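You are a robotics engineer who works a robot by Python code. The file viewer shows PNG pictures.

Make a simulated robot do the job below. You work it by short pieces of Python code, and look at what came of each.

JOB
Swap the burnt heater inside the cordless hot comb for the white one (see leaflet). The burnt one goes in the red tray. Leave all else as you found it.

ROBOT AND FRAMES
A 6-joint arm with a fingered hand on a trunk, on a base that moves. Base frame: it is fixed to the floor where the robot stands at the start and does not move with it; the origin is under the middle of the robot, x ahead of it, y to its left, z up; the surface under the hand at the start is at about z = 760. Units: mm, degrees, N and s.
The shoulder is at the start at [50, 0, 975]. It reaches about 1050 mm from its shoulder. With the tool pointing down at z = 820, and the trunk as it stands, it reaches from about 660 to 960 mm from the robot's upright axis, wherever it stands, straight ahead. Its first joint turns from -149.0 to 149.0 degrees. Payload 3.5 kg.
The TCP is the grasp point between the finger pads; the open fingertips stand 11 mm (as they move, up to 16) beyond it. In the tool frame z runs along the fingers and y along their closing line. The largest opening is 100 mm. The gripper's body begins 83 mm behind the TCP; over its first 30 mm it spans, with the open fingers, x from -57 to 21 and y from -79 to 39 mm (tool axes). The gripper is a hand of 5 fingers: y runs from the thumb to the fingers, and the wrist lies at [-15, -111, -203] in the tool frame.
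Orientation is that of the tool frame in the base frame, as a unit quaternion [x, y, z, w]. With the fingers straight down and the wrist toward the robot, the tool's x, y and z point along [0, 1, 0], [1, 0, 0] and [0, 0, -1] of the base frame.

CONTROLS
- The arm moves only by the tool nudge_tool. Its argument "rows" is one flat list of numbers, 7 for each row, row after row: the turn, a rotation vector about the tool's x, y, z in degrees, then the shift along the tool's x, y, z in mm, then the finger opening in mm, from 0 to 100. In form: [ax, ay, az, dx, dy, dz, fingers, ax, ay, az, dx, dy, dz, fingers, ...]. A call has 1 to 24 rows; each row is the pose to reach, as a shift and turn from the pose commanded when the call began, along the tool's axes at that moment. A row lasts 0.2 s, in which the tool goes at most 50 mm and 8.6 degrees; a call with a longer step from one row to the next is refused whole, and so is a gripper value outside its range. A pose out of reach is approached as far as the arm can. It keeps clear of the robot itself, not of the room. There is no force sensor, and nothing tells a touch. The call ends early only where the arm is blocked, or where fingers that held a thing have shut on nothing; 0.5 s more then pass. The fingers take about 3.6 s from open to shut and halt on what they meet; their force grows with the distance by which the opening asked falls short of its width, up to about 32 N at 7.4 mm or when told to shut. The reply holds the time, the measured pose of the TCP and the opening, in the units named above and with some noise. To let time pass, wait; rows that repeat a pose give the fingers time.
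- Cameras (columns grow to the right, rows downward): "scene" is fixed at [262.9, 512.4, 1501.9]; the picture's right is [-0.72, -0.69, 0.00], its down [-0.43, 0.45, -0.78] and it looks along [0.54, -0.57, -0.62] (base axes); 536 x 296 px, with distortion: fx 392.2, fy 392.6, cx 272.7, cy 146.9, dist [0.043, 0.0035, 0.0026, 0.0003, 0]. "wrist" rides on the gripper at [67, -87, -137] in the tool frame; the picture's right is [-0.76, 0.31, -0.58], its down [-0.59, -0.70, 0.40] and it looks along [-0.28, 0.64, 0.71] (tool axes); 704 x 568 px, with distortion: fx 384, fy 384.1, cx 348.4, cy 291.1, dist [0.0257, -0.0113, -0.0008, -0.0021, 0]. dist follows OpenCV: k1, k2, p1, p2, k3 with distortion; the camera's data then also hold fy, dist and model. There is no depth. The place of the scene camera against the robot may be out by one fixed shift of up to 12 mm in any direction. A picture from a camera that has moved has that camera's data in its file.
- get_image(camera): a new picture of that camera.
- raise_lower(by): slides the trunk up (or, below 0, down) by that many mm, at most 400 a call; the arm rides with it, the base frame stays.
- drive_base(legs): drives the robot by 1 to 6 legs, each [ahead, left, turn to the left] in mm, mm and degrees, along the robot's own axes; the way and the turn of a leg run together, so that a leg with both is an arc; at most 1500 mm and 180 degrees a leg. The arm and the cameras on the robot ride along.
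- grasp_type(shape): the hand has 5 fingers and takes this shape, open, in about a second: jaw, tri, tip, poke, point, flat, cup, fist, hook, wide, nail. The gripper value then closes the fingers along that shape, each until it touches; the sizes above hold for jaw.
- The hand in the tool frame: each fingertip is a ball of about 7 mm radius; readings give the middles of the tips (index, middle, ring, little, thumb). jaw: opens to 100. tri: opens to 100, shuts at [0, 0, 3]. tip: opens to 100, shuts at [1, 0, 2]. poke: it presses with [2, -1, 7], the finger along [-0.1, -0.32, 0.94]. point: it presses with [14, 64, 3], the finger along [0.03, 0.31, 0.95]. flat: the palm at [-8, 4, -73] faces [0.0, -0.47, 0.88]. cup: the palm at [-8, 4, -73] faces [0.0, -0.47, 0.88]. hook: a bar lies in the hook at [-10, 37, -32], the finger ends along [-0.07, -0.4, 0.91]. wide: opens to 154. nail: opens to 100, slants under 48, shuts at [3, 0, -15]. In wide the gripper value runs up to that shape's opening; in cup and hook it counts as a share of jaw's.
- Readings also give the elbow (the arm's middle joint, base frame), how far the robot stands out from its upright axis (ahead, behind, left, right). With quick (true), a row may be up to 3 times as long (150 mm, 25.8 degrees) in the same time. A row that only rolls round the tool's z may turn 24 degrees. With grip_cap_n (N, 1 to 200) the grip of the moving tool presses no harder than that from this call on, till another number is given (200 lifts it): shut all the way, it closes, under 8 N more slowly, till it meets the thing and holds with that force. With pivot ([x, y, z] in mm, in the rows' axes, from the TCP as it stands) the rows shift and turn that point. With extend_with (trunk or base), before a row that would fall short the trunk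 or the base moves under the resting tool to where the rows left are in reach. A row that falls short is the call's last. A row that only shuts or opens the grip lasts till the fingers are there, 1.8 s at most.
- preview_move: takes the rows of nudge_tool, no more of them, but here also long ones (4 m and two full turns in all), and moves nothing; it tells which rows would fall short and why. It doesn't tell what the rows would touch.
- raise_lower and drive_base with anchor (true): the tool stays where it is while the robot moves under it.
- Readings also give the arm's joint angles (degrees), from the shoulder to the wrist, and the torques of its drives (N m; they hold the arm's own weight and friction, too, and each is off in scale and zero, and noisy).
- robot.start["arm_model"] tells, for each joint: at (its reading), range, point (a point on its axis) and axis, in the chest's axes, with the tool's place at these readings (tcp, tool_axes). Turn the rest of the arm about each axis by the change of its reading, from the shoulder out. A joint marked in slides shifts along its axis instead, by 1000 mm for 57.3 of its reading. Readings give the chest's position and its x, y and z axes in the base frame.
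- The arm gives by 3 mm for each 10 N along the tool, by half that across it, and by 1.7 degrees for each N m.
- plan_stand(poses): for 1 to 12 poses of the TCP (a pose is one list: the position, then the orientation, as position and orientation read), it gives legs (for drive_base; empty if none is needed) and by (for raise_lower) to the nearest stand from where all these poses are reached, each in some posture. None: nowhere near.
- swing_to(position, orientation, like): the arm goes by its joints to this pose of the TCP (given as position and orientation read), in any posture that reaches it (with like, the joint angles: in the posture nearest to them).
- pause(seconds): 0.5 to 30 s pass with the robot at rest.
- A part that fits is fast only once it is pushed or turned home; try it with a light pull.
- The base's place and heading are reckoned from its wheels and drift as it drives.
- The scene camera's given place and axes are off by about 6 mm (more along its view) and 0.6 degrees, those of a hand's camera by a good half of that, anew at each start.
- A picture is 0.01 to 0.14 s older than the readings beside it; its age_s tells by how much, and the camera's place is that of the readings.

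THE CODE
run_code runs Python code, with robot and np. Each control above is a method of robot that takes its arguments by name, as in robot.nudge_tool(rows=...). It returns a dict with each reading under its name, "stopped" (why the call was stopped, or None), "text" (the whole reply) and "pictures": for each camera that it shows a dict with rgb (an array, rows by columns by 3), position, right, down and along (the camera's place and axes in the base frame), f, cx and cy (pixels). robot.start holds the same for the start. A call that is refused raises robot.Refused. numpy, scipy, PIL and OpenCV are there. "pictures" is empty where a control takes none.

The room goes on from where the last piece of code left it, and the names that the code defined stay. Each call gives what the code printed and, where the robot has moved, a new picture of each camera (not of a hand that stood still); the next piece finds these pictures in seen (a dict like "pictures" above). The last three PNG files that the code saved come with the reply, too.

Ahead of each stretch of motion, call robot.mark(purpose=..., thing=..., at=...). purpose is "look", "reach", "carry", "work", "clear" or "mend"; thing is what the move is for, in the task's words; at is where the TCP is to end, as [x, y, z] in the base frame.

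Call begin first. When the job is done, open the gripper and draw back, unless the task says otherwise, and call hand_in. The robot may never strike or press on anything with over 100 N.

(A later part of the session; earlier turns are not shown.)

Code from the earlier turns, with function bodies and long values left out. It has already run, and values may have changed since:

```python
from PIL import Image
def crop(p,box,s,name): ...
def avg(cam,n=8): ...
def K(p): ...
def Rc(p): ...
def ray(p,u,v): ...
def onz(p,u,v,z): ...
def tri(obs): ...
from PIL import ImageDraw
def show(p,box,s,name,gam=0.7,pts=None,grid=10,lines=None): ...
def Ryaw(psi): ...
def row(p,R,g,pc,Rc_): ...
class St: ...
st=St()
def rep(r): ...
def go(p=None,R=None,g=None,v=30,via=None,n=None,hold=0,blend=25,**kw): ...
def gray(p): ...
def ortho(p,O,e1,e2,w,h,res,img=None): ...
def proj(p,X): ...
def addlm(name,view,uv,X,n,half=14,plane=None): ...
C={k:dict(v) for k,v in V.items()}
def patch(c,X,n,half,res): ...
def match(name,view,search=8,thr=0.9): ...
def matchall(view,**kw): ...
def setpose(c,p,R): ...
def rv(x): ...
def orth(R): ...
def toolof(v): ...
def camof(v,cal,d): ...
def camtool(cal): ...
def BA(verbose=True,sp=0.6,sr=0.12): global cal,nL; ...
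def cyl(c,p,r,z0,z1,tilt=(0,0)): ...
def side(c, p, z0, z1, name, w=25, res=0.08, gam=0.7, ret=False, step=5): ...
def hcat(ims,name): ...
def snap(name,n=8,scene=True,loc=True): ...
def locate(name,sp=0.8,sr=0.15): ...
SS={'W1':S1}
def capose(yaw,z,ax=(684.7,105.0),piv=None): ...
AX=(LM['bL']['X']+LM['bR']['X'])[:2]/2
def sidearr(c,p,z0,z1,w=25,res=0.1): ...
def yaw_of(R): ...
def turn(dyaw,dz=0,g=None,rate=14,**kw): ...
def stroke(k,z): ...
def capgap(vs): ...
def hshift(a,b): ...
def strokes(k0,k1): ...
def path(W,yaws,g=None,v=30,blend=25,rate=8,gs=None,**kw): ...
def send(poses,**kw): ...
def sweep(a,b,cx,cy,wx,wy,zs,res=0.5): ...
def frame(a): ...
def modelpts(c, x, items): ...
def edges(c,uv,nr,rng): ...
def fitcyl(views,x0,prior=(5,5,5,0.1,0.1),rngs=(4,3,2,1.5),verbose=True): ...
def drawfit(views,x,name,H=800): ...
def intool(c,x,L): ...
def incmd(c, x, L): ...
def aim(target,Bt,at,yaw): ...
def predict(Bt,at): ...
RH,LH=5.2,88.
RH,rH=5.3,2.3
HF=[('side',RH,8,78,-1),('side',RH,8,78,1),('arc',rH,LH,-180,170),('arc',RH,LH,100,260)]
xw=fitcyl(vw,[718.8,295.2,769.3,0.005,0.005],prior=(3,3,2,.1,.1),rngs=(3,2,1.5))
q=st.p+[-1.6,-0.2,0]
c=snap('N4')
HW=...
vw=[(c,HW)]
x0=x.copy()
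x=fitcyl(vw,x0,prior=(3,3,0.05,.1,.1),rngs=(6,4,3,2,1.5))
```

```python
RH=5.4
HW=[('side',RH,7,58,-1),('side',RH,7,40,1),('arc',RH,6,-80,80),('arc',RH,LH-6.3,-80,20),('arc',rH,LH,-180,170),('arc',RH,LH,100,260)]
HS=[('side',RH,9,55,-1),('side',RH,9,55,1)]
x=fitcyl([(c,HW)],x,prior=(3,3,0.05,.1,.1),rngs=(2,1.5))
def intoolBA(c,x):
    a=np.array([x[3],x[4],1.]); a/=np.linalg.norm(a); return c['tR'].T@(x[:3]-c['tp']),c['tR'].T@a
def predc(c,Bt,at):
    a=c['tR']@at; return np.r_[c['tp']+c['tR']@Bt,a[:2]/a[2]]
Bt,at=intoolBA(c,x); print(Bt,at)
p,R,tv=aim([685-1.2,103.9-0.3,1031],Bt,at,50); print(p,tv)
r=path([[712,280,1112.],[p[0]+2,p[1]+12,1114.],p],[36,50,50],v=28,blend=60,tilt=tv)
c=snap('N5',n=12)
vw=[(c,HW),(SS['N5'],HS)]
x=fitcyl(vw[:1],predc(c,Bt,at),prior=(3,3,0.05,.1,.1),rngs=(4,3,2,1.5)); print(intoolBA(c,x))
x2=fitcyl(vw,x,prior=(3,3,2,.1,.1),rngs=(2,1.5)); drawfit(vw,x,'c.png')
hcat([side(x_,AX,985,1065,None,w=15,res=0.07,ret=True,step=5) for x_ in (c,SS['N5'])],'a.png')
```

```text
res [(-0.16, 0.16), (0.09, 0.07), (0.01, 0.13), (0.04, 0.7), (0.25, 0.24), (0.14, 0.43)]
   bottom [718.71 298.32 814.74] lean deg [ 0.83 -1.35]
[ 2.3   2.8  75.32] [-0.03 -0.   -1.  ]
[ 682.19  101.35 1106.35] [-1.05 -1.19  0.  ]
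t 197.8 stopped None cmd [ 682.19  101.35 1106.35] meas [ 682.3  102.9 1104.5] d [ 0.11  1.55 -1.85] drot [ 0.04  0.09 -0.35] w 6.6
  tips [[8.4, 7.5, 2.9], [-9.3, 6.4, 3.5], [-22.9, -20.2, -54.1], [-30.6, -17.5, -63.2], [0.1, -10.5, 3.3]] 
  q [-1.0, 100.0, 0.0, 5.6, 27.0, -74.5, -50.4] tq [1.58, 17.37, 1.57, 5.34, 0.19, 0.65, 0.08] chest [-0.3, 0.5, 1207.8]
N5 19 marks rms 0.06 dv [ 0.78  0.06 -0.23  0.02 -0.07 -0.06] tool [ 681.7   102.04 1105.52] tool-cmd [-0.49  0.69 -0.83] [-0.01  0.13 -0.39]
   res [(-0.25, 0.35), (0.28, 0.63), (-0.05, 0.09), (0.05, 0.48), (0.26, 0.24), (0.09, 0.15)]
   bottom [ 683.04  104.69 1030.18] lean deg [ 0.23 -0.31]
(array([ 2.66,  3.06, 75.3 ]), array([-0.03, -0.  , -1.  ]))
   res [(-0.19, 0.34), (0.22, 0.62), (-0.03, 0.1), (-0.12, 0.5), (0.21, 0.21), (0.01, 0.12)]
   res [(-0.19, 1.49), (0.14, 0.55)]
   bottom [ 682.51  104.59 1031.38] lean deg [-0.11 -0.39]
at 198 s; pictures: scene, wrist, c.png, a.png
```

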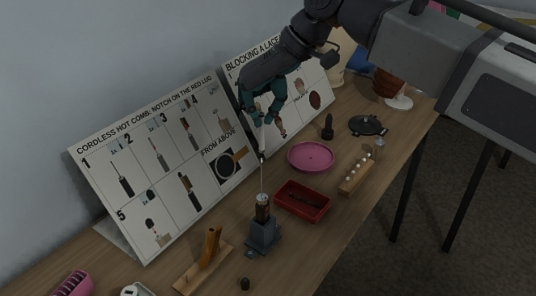

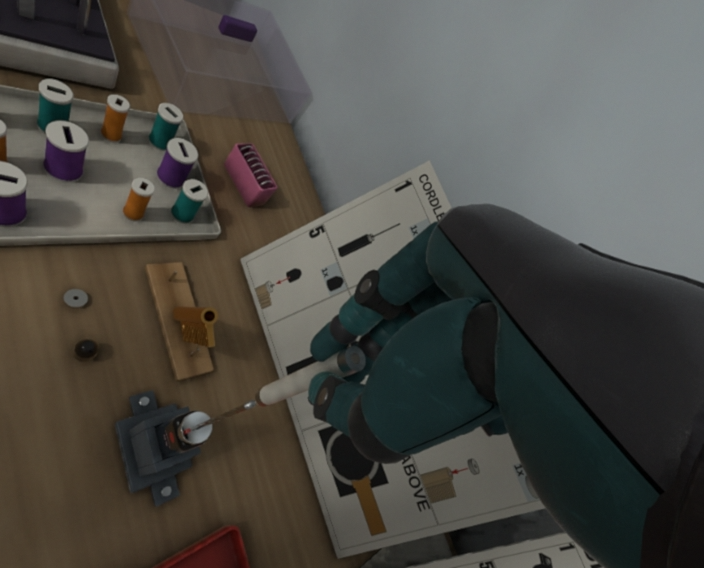

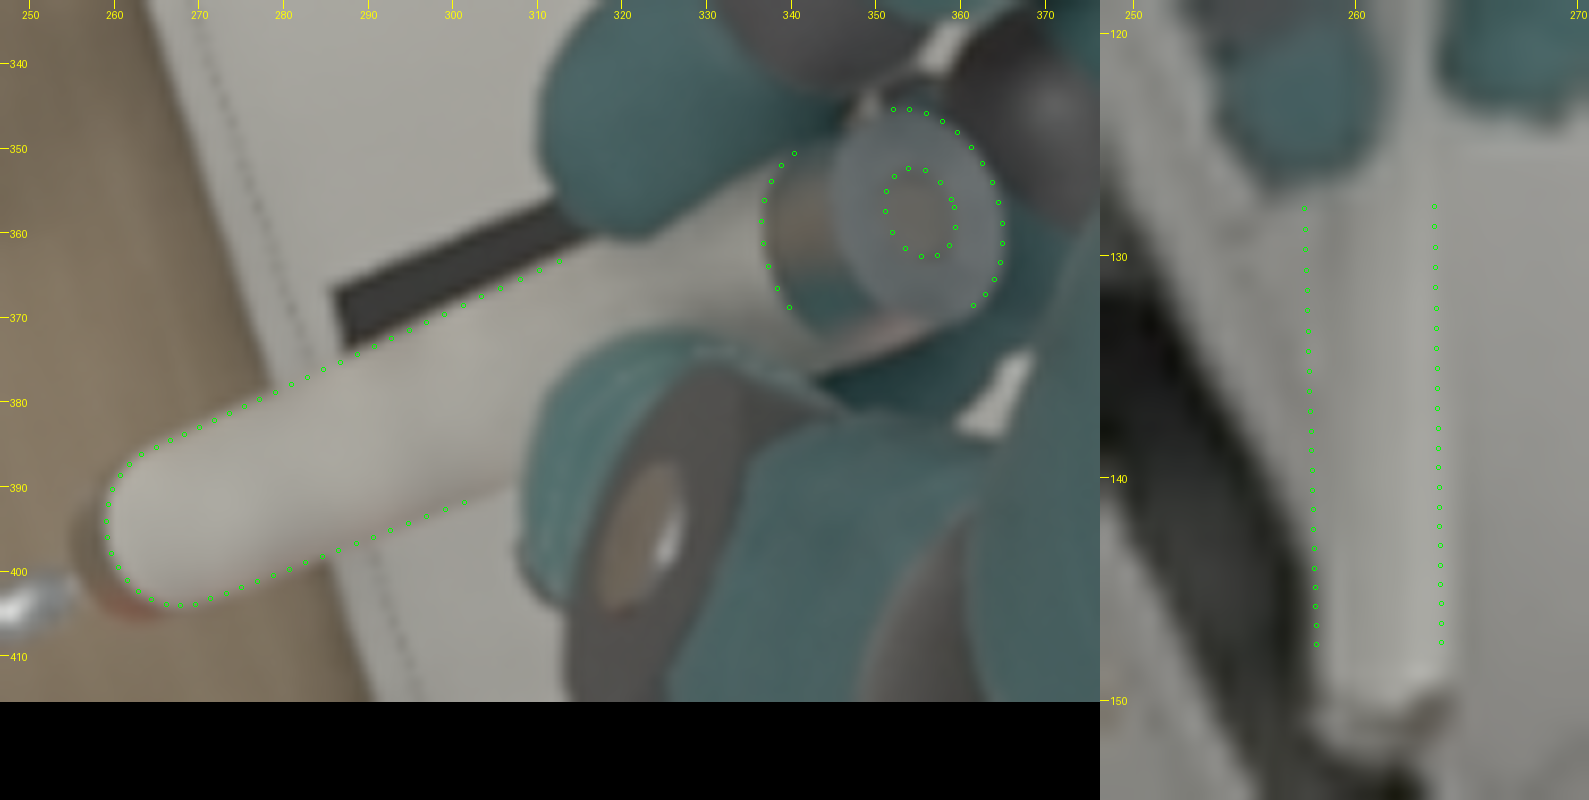

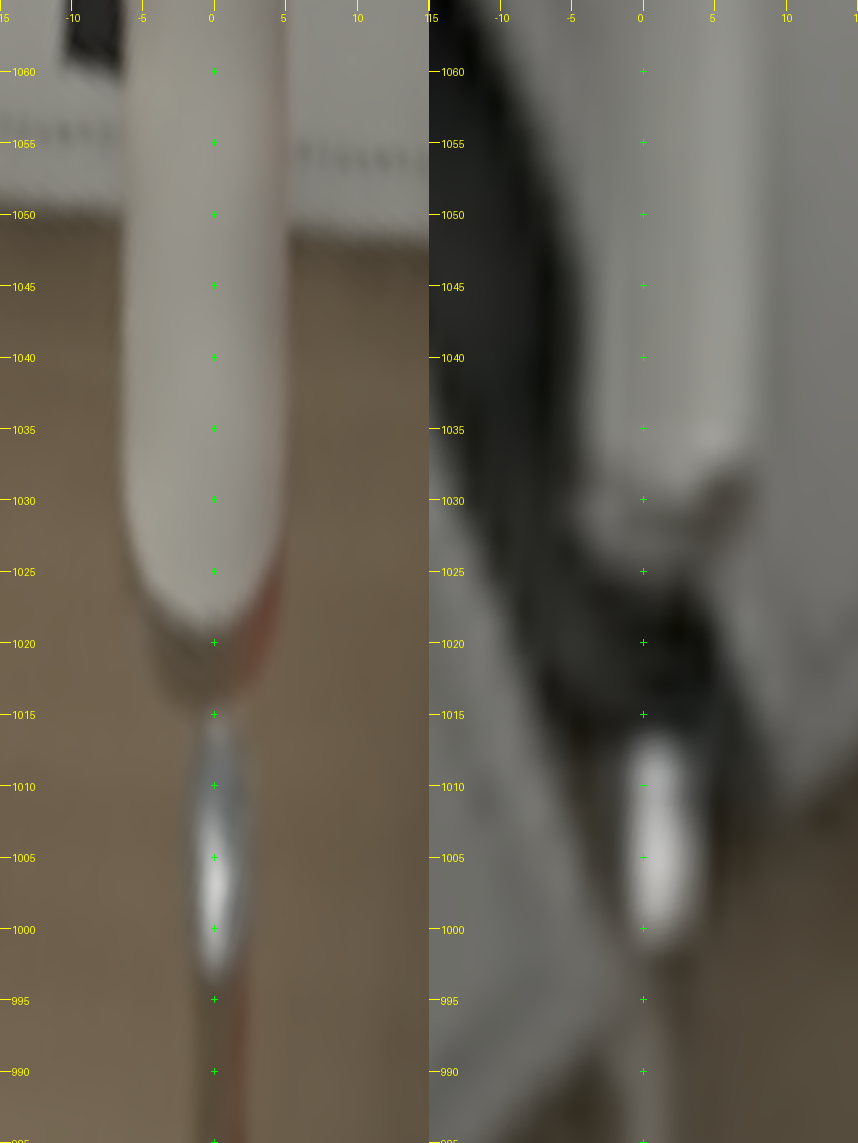

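```python
COL=[('arc',12.6,0,60,165),('arc',12.6,0,195,300)]
ROD=[('side',1.7,45,90,-1),('side',1.7,45,90,1),('side',2.0,99,107,-1),('side',2.0,99,107,1)]
vw=[(C['N5'],COL),(C['H7'],COL),(SS['N5'],COL)]
xc=fitcyl(vw,[*AX,903,0,0],prior=(3,3,3,.001,.001),rngs=(2,1.5,1.5)); drawfit(vw,xc,'c.png',H=450)
def lat(c,z0,z1,w=8,ch=None):
    A=sidearr(c,AX,z0,z1,w=w,res=0.05).mean(0); return A
ims=[]
for cc in (C['N5'],C['H7'],SS['N5'],SS['H7'],SS['H10']):
    im=side(cc,AX,880,1025,None,w=15,res=0.12,ret=True,step=5); ims.append(im)
hcat(ims,'a.png')
for cc in (SS['N5'],SS['H7'],SS['H10']):
    for z0,z1 in((925,955),(960,990),(1002,1011)):
        A=lat(cc,z0,z1).mean(1); xx=np.arange(len(A))*0.05-8; bg=np.linspace(A[:40].mean(),A[-40:].mean(),len(A)); d=A-bg; w_=np.clip(d-0.4*d.max(),0,None); print(z0,round((w_*xx).sum()/w_.sum(),2),end='; ')
    print()
```

```text
res [(-0.29, 0.13), (-0.09, 0.22)]
   res [(0.08, 0.25), (0.02, 0.16)]
   res [(0.03, 0.05), (-0.17, 0.09)]
   bottom [685.33 103.97 903.06] lean deg [-0. -0.]
925 -0.63; 960 0.01; 1002 1.05; 
925 -0.56; 960 -0.01; 1002 0.92; 
925 -0.75; 960 0.03; 1002 1.09;
at 198 s; pictures: c.png, a.png
```

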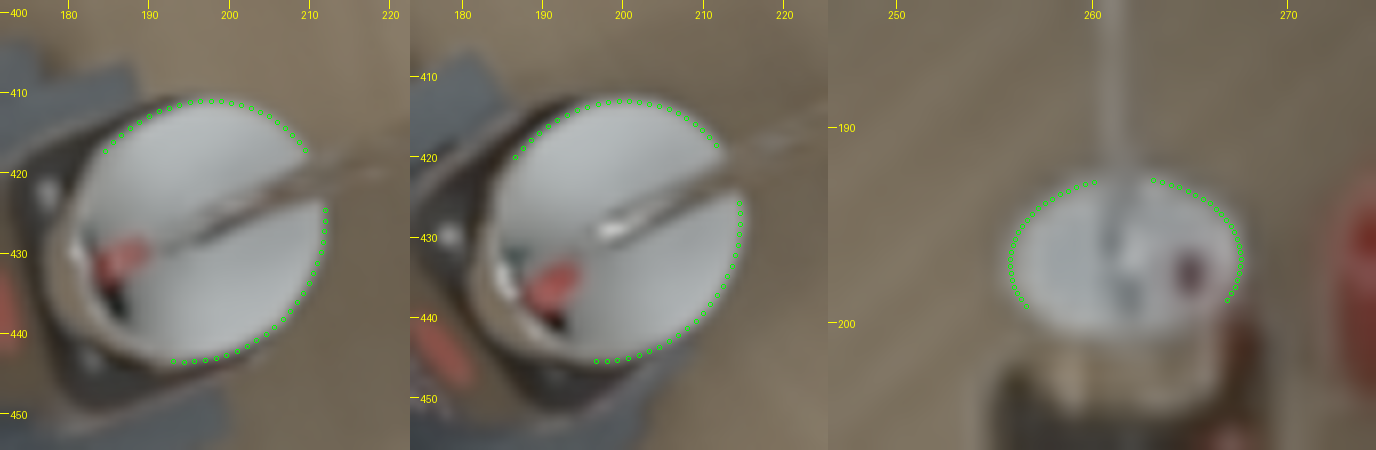

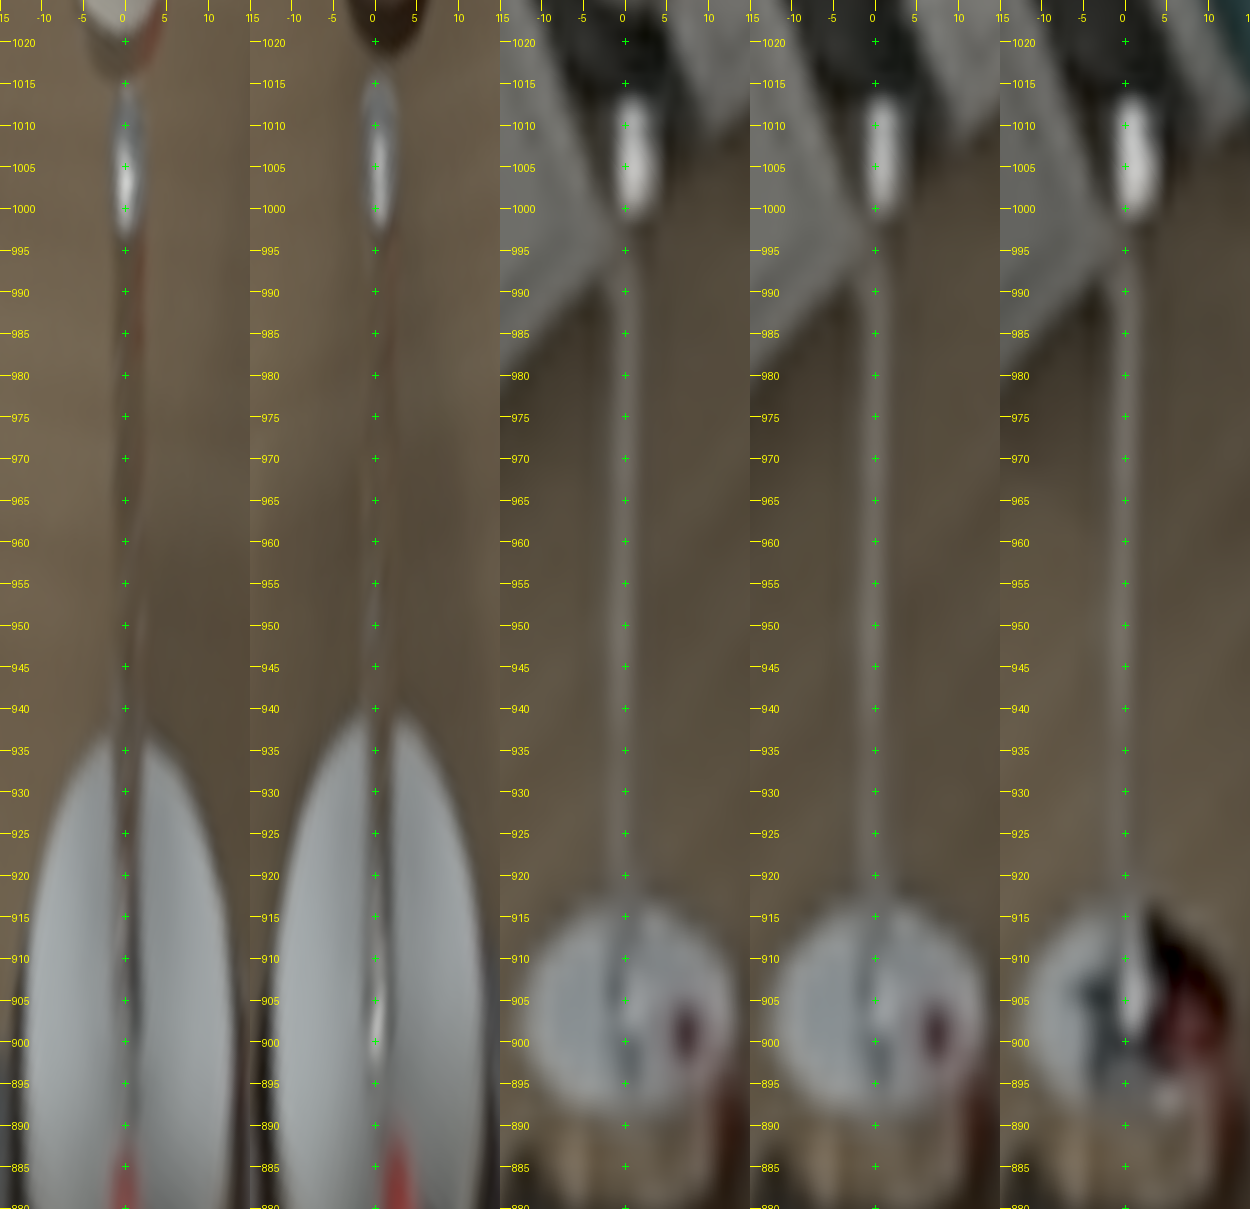

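```python
RT_=np.array([685.0,103.85])
r=go(st.p+[2.1,-0.8,-14.7],v=6)
c=snap('N6',n=12)
x=fitcyl([(c,HW)],predc(c,Bt,at),prior=(3,3,0.05,.1,.1),rngs=(3,2,1.5)); print(intoolBA(c,x))
hcat([side(x_,RT_,975,1055,None,w=15,res=0.07,ret=True,step=5) for x_ in (c,SS['N6'])],'a.png')
```

```text
t 198.9 stopped None cmd [ 684.29  100.55 1091.65] meas [ 685.3   98.9 1091.5] d [ 1.01 -1.65 -0.15] drot [ 0.15  0.05 -0.39] w 6.6
  tips [[8.4, 7.5, 2.9], [-9.3, 6.4, 3.5], [-22.9, -20.2, -54.1], [-30.6, -17.5, -63.2], [0.1, -10.5, 3.3]] 
  q [-0.8, 98.6, 0.0, 5.6, 27.3, -73.4, -51.3] tq [1.4, 17.9, 1.5, 4.59, 0.3, 0.66, 0.12] chest [-0.3, 0.5, 1207.8]
N6 19 marks rms 0.08 dv [-0.71  0.09 -0.54  0.07  0.05 -0.03] tool [ 685.86   99.22 1091.7 ] tool-cmd [ 1.57 -1.33  0.05] [-0.03  0.19 -0.41]
   res [(-0.2, 0.25), (0.23, 0.36), (-0.1, 0.12), (0.01, 0.9), (0.23, 0.26), (0.19, 0.4)]
   bottom [ 687.1   101.9  1016.35] lean deg [ 0.32 -0.33]
(array([ 2.71,  3.09, 75.3 ]), array([-0.03, -0.  , -1.  ]))
at 199 s; pictures: scene, wrist, a.png
```

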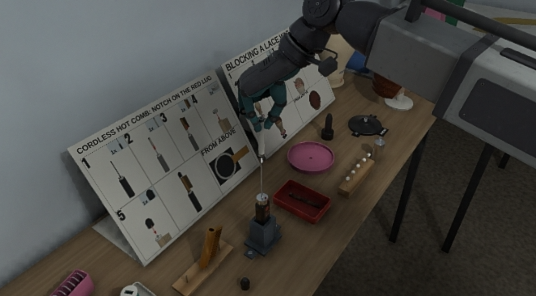

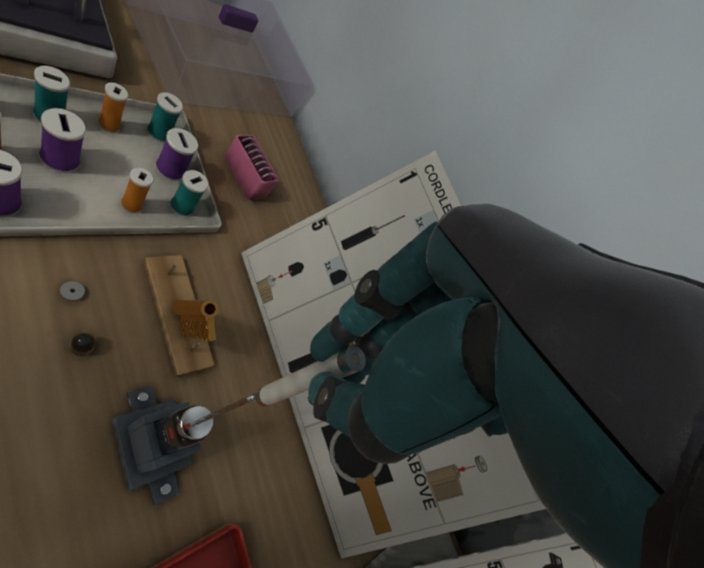

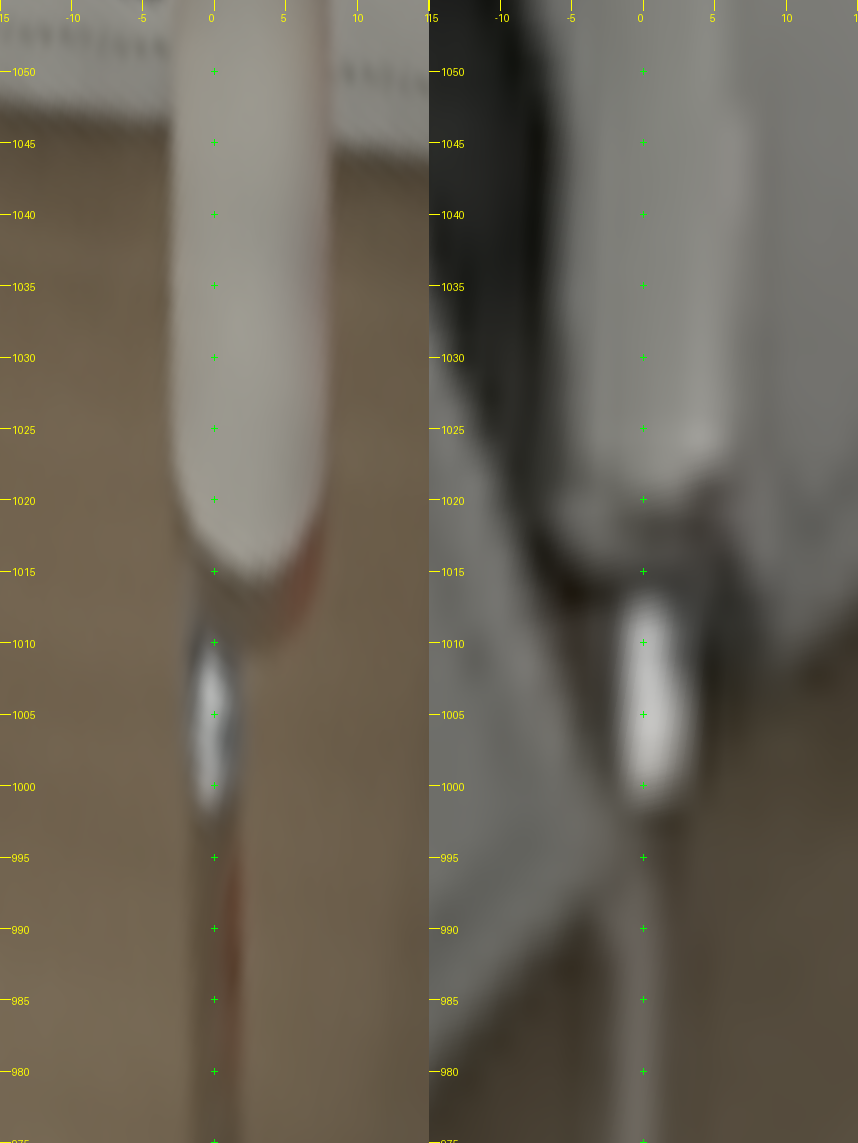

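```python
r=go(st.p+[-1.7,1.7,-1.3],n=2)
c=snap('N7',n=12)
x=fitcyl([(c,HW)],predc(c,Bt,at),prior=(3,3,0.05,.1,.1),rngs=(3,2,1.5)); print(intoolBA(c,x))
hcat([side(x_,RT_,985,1045,None,w=15,res=0.07,ret=True,step=5) for x_ in (c,SS['N7'])],'a.png')
```

```text
t 199.5 stopped None cmd [ 682.59  102.25 1090.35] meas [ 683.2  102.3 1089.1] d [ 0.61  0.05 -1.25] drot [ 0.15  0.05 -0.39] w 6.6
  tips [[8.4, 7.5, 2.9], [-9.3, 6.4, 3.5], [-22.9, -20.2, -54.1], [-30.6, -17.5, -63.2], [0.1, -10.5, 3.3]] 
  q [-1.1, 98.4, 0.0, 5.5, 27.1, -73.1, -51.1] tq [1.64, 17.21, 1.36, 4.27, 0.27, 0.74, 0.13] chest [-0.3, 0.5, 1207.8]
N7 18 marks rms 0.05 dv [-0.94  0.16 -0.36  0.    0.15 -0.01] tool [ 683.5   101.89 1089.79] tool-cmd [ 0.9  -0.36 -0.57] [-0.08  0.19 -0.41]
   res [(-0.25, 0.35), (0.15, 0.39), (-0.07, 0.14), (0.05, 0.68), (0.25, 0.23), (0.12, 0.09)]
   bottom [ 684.71  104.56 1014.44] lean deg [ 0.34 -0.36]
(array([ 2.77,  3.1 , 75.3 ]), array([-0.03, -0.  , -1.  ]))
at 200 s; pictures: scene, wrist, a.png
```

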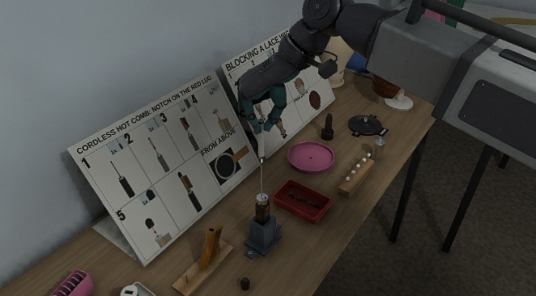

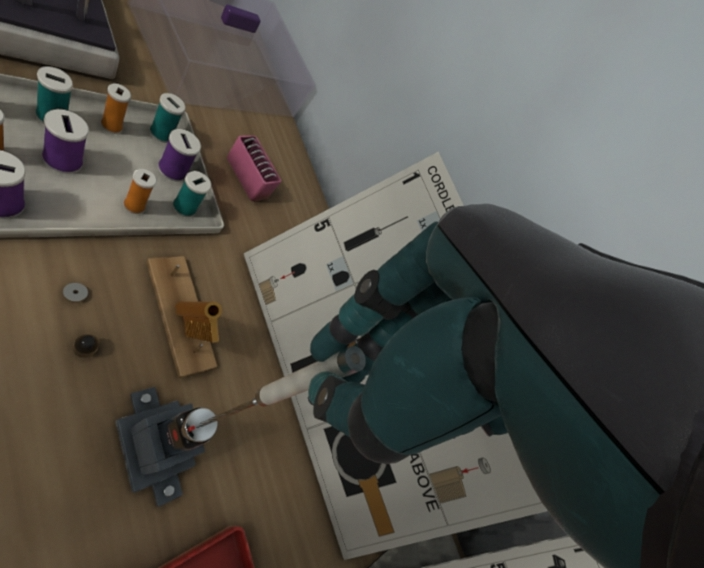

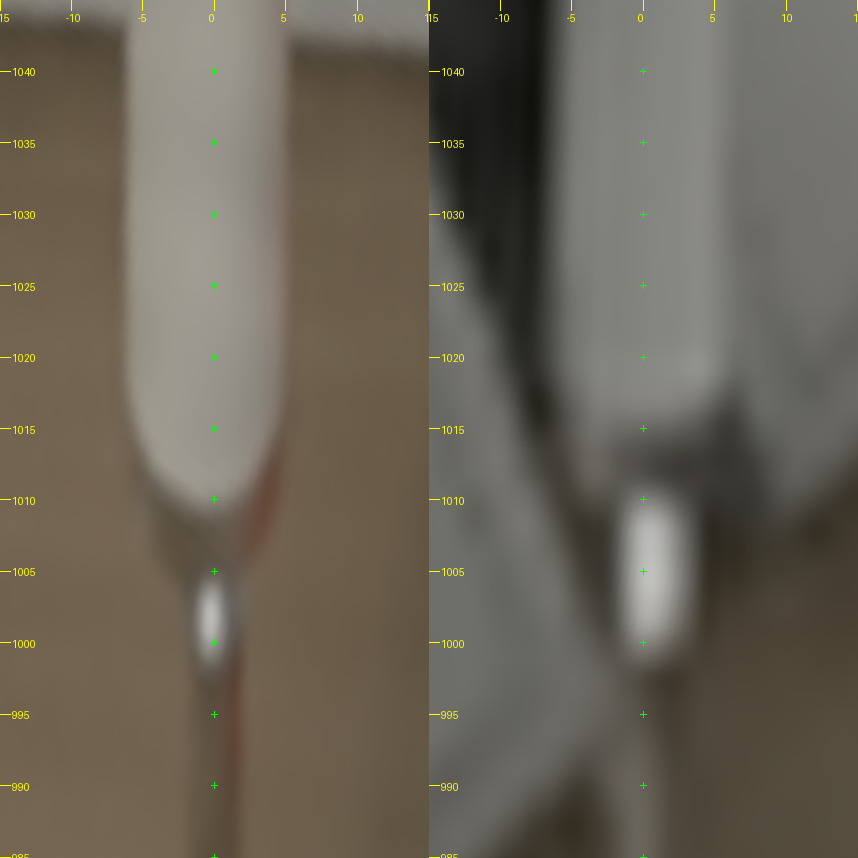

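```python
q=st.p+[0.2,-0.6,0]
r=send([(q+[0,0,z],st.R,st.g) for z in (-0.6,-2,-4,-6.5)])
c=snap('N8',n=12)
x=fitcyl([(c,HW)],predc(c,Bt,at),prior=(3,3,0.05,.1,.1),rngs=(5,3,2,1.5)); print(intoolBA(c,x))
hcat([side(x_,RT_,985,1110,None,w=20,res=0.11,ret=True,step=5) for x_ in (C['N7'],c,SS['N7'],SS['N8'])],'a.png')
```

```text
t 200.6 stopped None cmd [ 682.79  101.65 1083.85] meas [ 683.9  103.4 1083.6] d [ 1.11  1.75 -0.25] drot [ 0.15  0.05 -0.39] w 6.6
  tips [[8.4, 7.5, 2.9], [-9.3, 6.4, 3.5], [-22.9, -20.2, -54.1], [-30.6, -17.5, -63.2], [0.1, -10.5, 3.3]] 
  q [-1.0, 97.8, 0.0, 5.5, 27.3, -72.6, -51.5] tq [1.5, 18.02, 0.89, 3.33, 0.33, 0.74, 0.1] chest [-0.3, 0.5, 1207.8]
N8 18 marks rms 0.08 dv [-0.02 -0.04 -0.41  0.05  0.07  0.01] tool [ 684.17  101.59 1083.83] tool-cmd [ 1.38 -0.06 -0.03] [-0.05  0.21 -0.42]
   res [(-0.15, 0.45), (0.1, 0.56), (-0.04, 0.12), (0.04, 0.89), (0.26, 0.27), (0.11, 0.14)]
   bottom [ 685.37  104.26 1008.47] lean deg [ 0.35 -0.34]
(array([ 2.73,  3.09, 75.3 ]), array([-0.03, -0.  , -1.  ]))
at 201 s; pictures: scene, wrist, a.png
```

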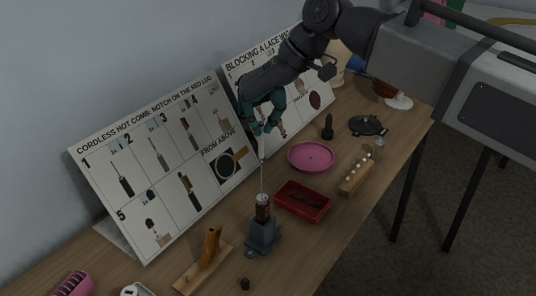

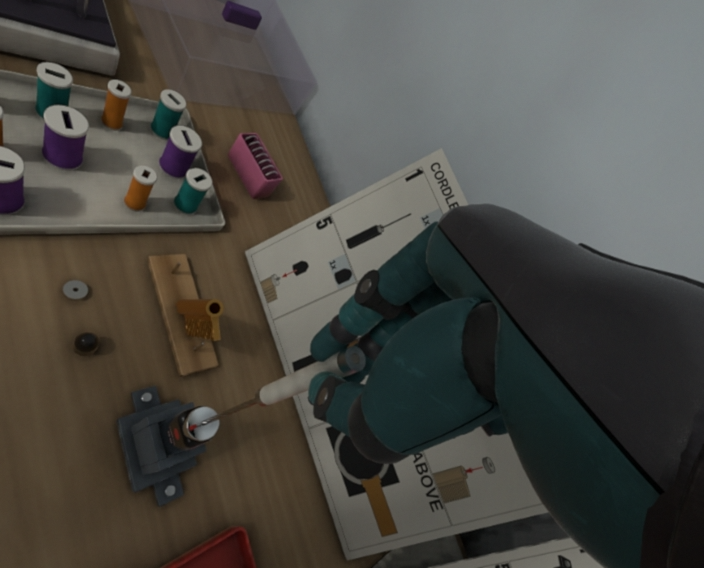

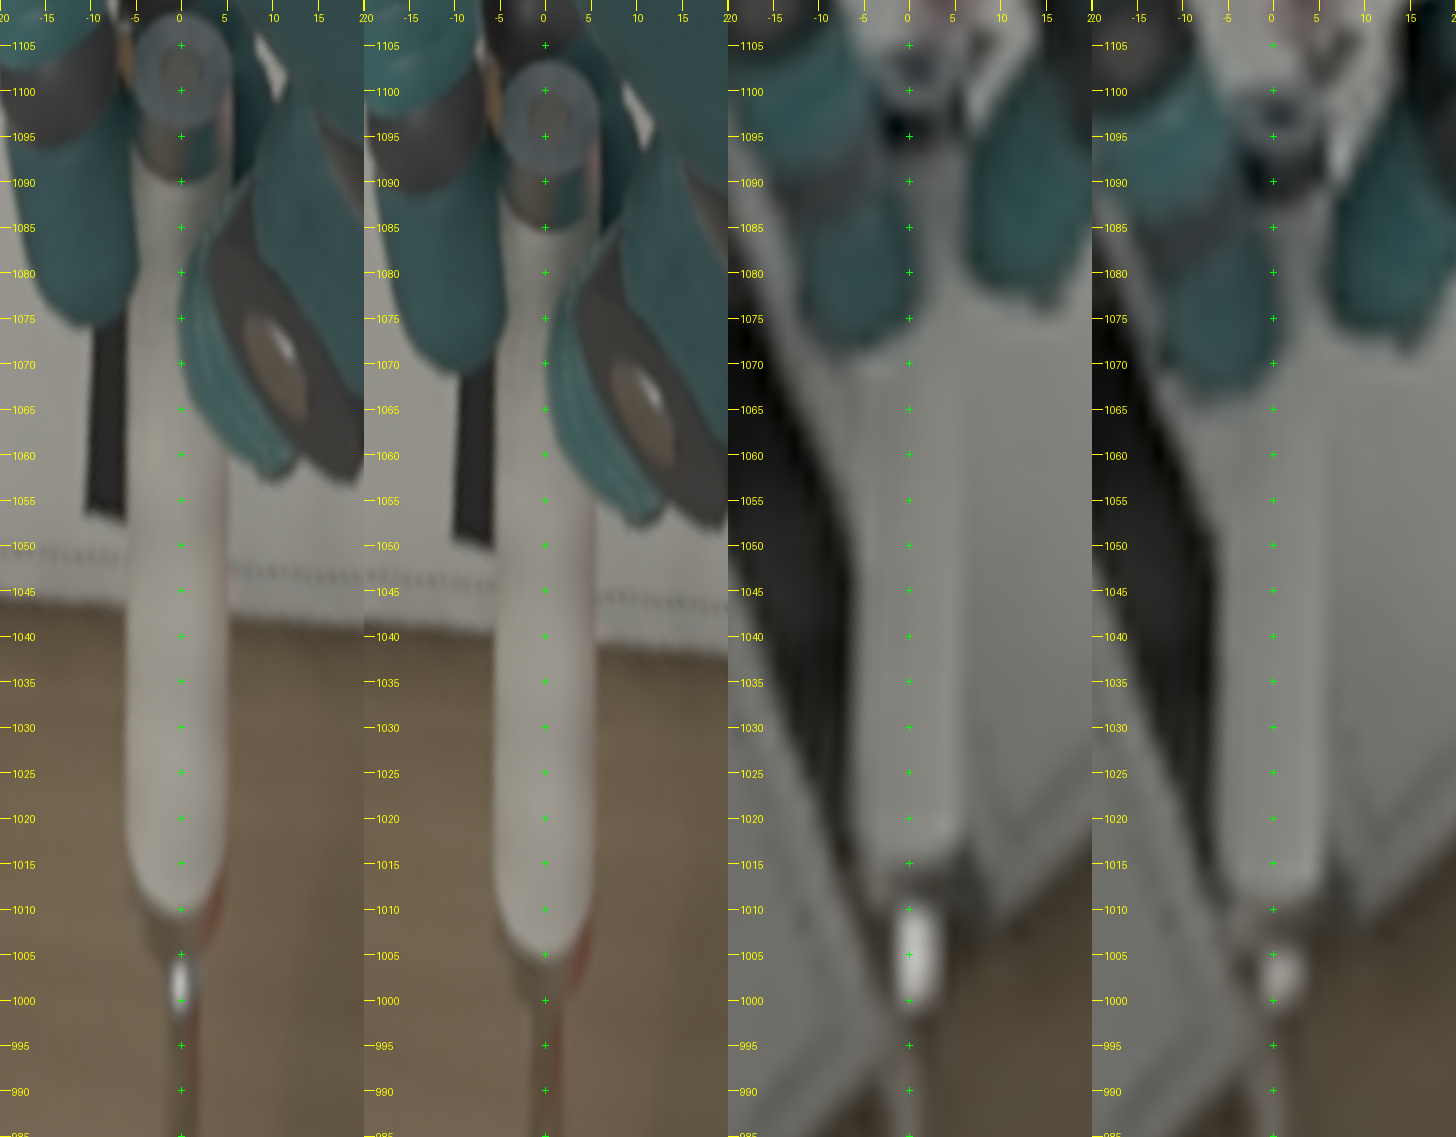

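```python
r=go(st.p+[-0.5,0,-55],v=9)
c=snap('N9')
x=fitcyl([(c,HW)],predc(c,Bt,at),prior=(3,3,0.05,.1,.1),rngs=(5,3,2,1.5)); b,a_=intoolBA(c,x); print(b,a_)
if np.linalg.norm(b+70*a_-(Bt+70*at))<1.5:
    r=go(st.p+[0,0,903.0-x[2]],v=9)
    c=snap('N10')
    x=fitcyl([(c,HW)],predc(c,Bt,at),prior=(3,3,0.05,.1,.1),rngs=(5,3,2,1.5)); print(intoolBA(c,x))
    hcat([side(x_,RT_,870,1030,None,w=25,res=0.13,ret=True,step=5) for x_ in (c,SS['N10'])],'a.png')
```

```text
t 202.6 stopped None cmd [ 682.29  101.65 1028.85] meas [ 683.   101.3 1028.1] d [ 0.71 -0.35 -0.75] drot [ 0.15  0.05 -0.39] w 6.6
  tips [[8.4, 7.5, 2.9], [-9.3, 6.4, 3.5], [-22.9, -20.2, -54.1], [-30.6, -17.5, -63.2], [0.1, -10.5, 3.3]] 
  q [-1.0, 92.3, 0.0, 5.2, 28.2, -67.8, -54.2] tq [1.19, 17.84, 1.21, 1.69, 0.22, 0.73, 0.06] chest [-0.3, 0.5, 1207.8]
N9 18 marks rms 0.03 dv [ 0.06  0.53 -1.27 -0.06  0.1  -0.04] tool [ 683.92  101.11 1028.87] tool-cmd [ 1.63 -0.54  0.02] [-0.06  0.2  -0.4 ]
   res [(-0.09, 0.28), (0.03, 0.09), (-0.04, 0.15), (-0.03, 0.2), (0.09, 0.24), (0.17, 0.55)]
   bottom [685.68 104.4  953.52] lean deg [-0.08 -0.87]
[ 2.72  3.92 75.3 ] [-0.03 -0.02 -1.  ]
t 204.6 stopped None cmd [682.29 101.65 978.34] meas [683.6 103.  978.2] d [ 1.31  1.35 -0.14] drot [ 0.15  0.05 -0.39] w 6.6
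  tips [[7.5, 7.8, 1.8], [-9.3, 6.4, 3.5], [-22.9, -20.2, -54.1], [-30.6, -17.5, -63.2], [0.1, -10.5, 3.3]] 
  q [-1.1, 87.3, 0.0, 5.2, 29.3, -63.3, -56.8] tq [1.55, 17.85, 1.55, -1.35, 0.18, 0.62, 0.05] chest [-0.3, 0.5, 1207.8]
N10 22 marks rms 0.04 dv [ 0.87 -0.06 -1.08 -0.04  0.07  0.02] tool [683.61 102.05 979.04] tool-cmd [1.31 0.4  0.71] [-0.06  0.24 -0.42]
   res [(-0.26, 0.14), (-0.0, 0.49), (-0.12, 0.58), (0.01, 0.73), (-0.64, 1.21), (0.24, 0.56)]
   bottom [684.95 104.17 903.69] lean deg [ 0.3  -0.27]
(array([ 2.25,  2.79, 75.31]), array([-0.03, -0.  , -1.  ]))
at 205 s; pictures: scene, wrist, a.png
```

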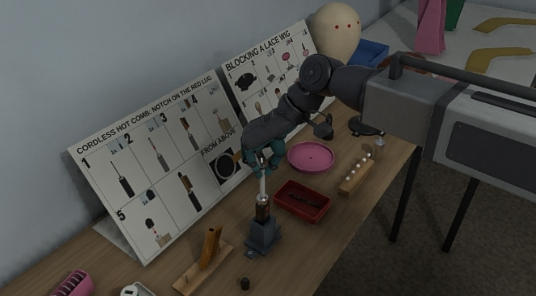

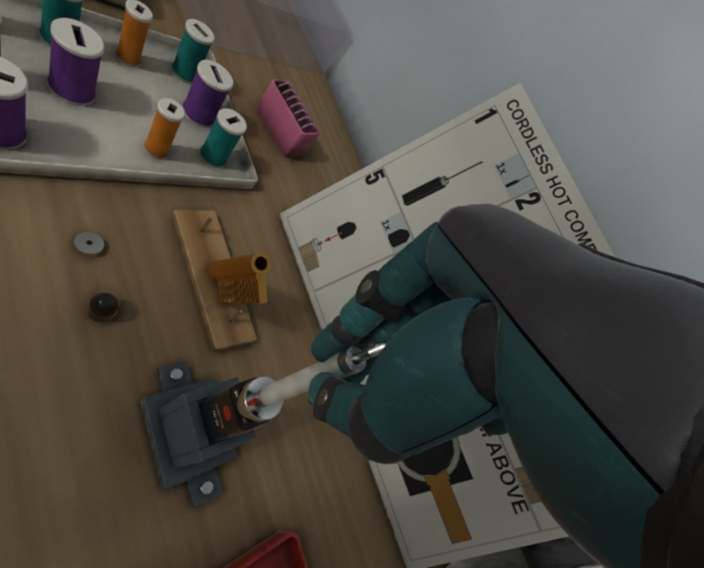

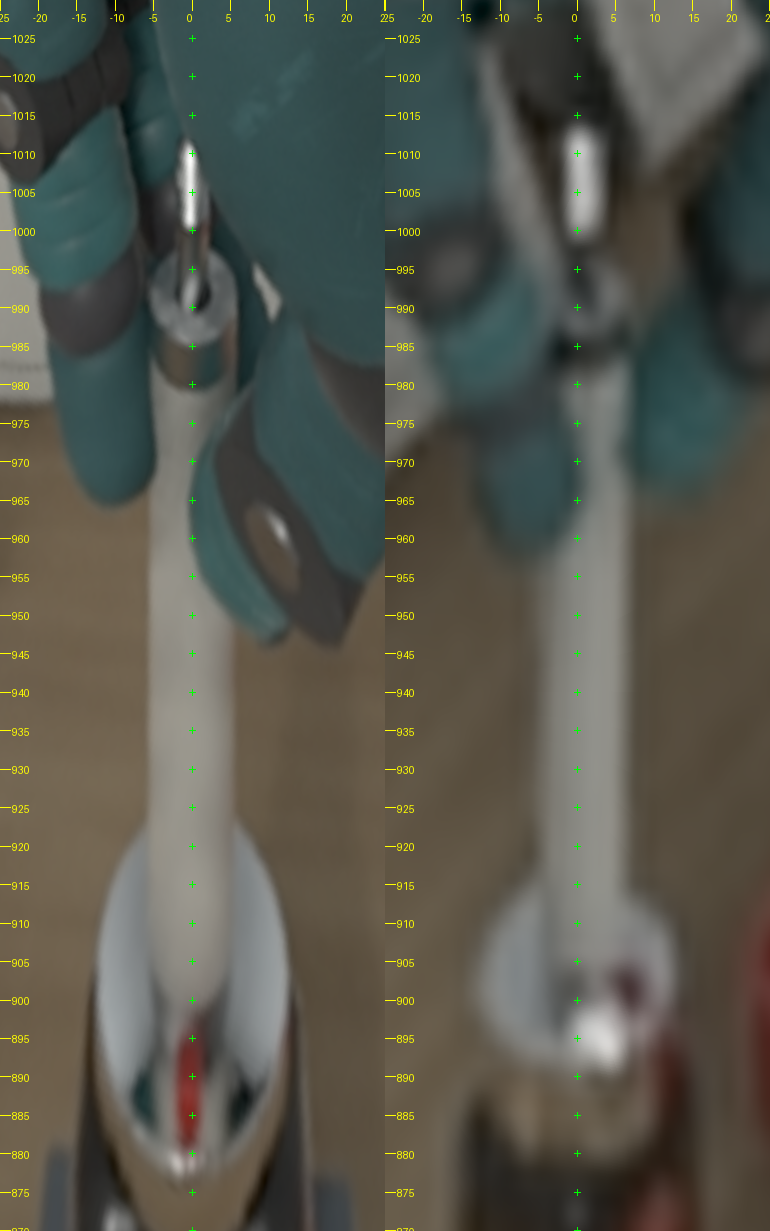

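```python
q=st.p+[0,0,-1.5]
r=send([(q,st.R,st.g),(q,st.R,30)])
robot.mark(purpose='clear',thing='white heater',at=[682,102,1045])
c=snap('N11')
hcat([side(x_,RT_,870,1030,None,w=20,res=0.13,ret=True,step=5) for x_ in (C['H1'],c,SS['H1'],SS['N11'])],'a.png')
xc=fitcyl([(c,[('arc',12.6,0,60,140),('arc',12.6,0,220,300)])],[*AX,903.06,0,0],prior=(3,3,.01,.001,.001),rngs=(2,1.5,1.5))
def topview(c,p,z,w=25,res=0.08,gam=0.6):
    a=ortho(c,np.array([p[0]+w,p[1]+w,z]),np.array([0,-1.,0]),np.array([-1.,0,0]),2*w,2*w,res,img=c['rgbf'].astype(np.float32))
    im=Image.fromarray((255*(np.clip(a,0,255)/255)**gam).astype(np.uint8)); D=ImageDraw.Draw(im)
    for i in range(-int(w//5)*5,int(w)+1,5):
        for j in range(-int(w//5)*5,int(w)+1,5):
            X,Y=(w-i)/res,(w-j)/res; s=4 if i==j==0 else 1; D.line([X-s,Y,X+s,Y],fill='lime'); D.line([X,Y-s,X,Y+s],fill='lime')
        D.text(((w-i)/res-5,2),str(i),fill='yellow'); D.text((2,(w-i)/res-5),str(i),fill='yellow')
    return im
hcat([topview(x_,RT_,907,w=20) for x_ in (C['H1'],c,SS['H10'])],'b.png')
show(c,(195,235,285,325),10,'c.png',gam=0.55)
```

```text
t 206.4 stopped None cmd [682.29 101.65 976.84] meas [683.3 101.1 977.2] d [ 1.01 -0.55  0.36] drot [ 0.15  0.05 -0.39] w 30.9
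  tips [[7.1, 23.0, 3.5], [-9.0, 21.8, 2.7], [-24.2, -17.4, -44.0], [-33.0, -15.2, -51.9], [0.7, -23.0, 2.9]] 
  q [-1.1, 87.1, 0.0, 5.2, 29.3, -63.1, -56.9] tq [1.28, 18.1, 1.41, -0.9, 0.34, 0.55, 0.1] chest [-0.3, 0.5, 1207.8]
N11 20 marks rms 0.05 dv [-0.61  0.05 -0.55 -0.13  0.1  -0.02] tool [683.84 102.09 977.  ] tool-cmd [1.55 0.44 0.17] [-0.08  0.21 -0.42]
   res [(-0.12, 0.31), (-0.04, 0.5)]
   bottom [685.44 104.1  903.06] lean deg [-0.  0.]
at 206 s; pictures: scene, wrist, a.png, b.png, c.png
```

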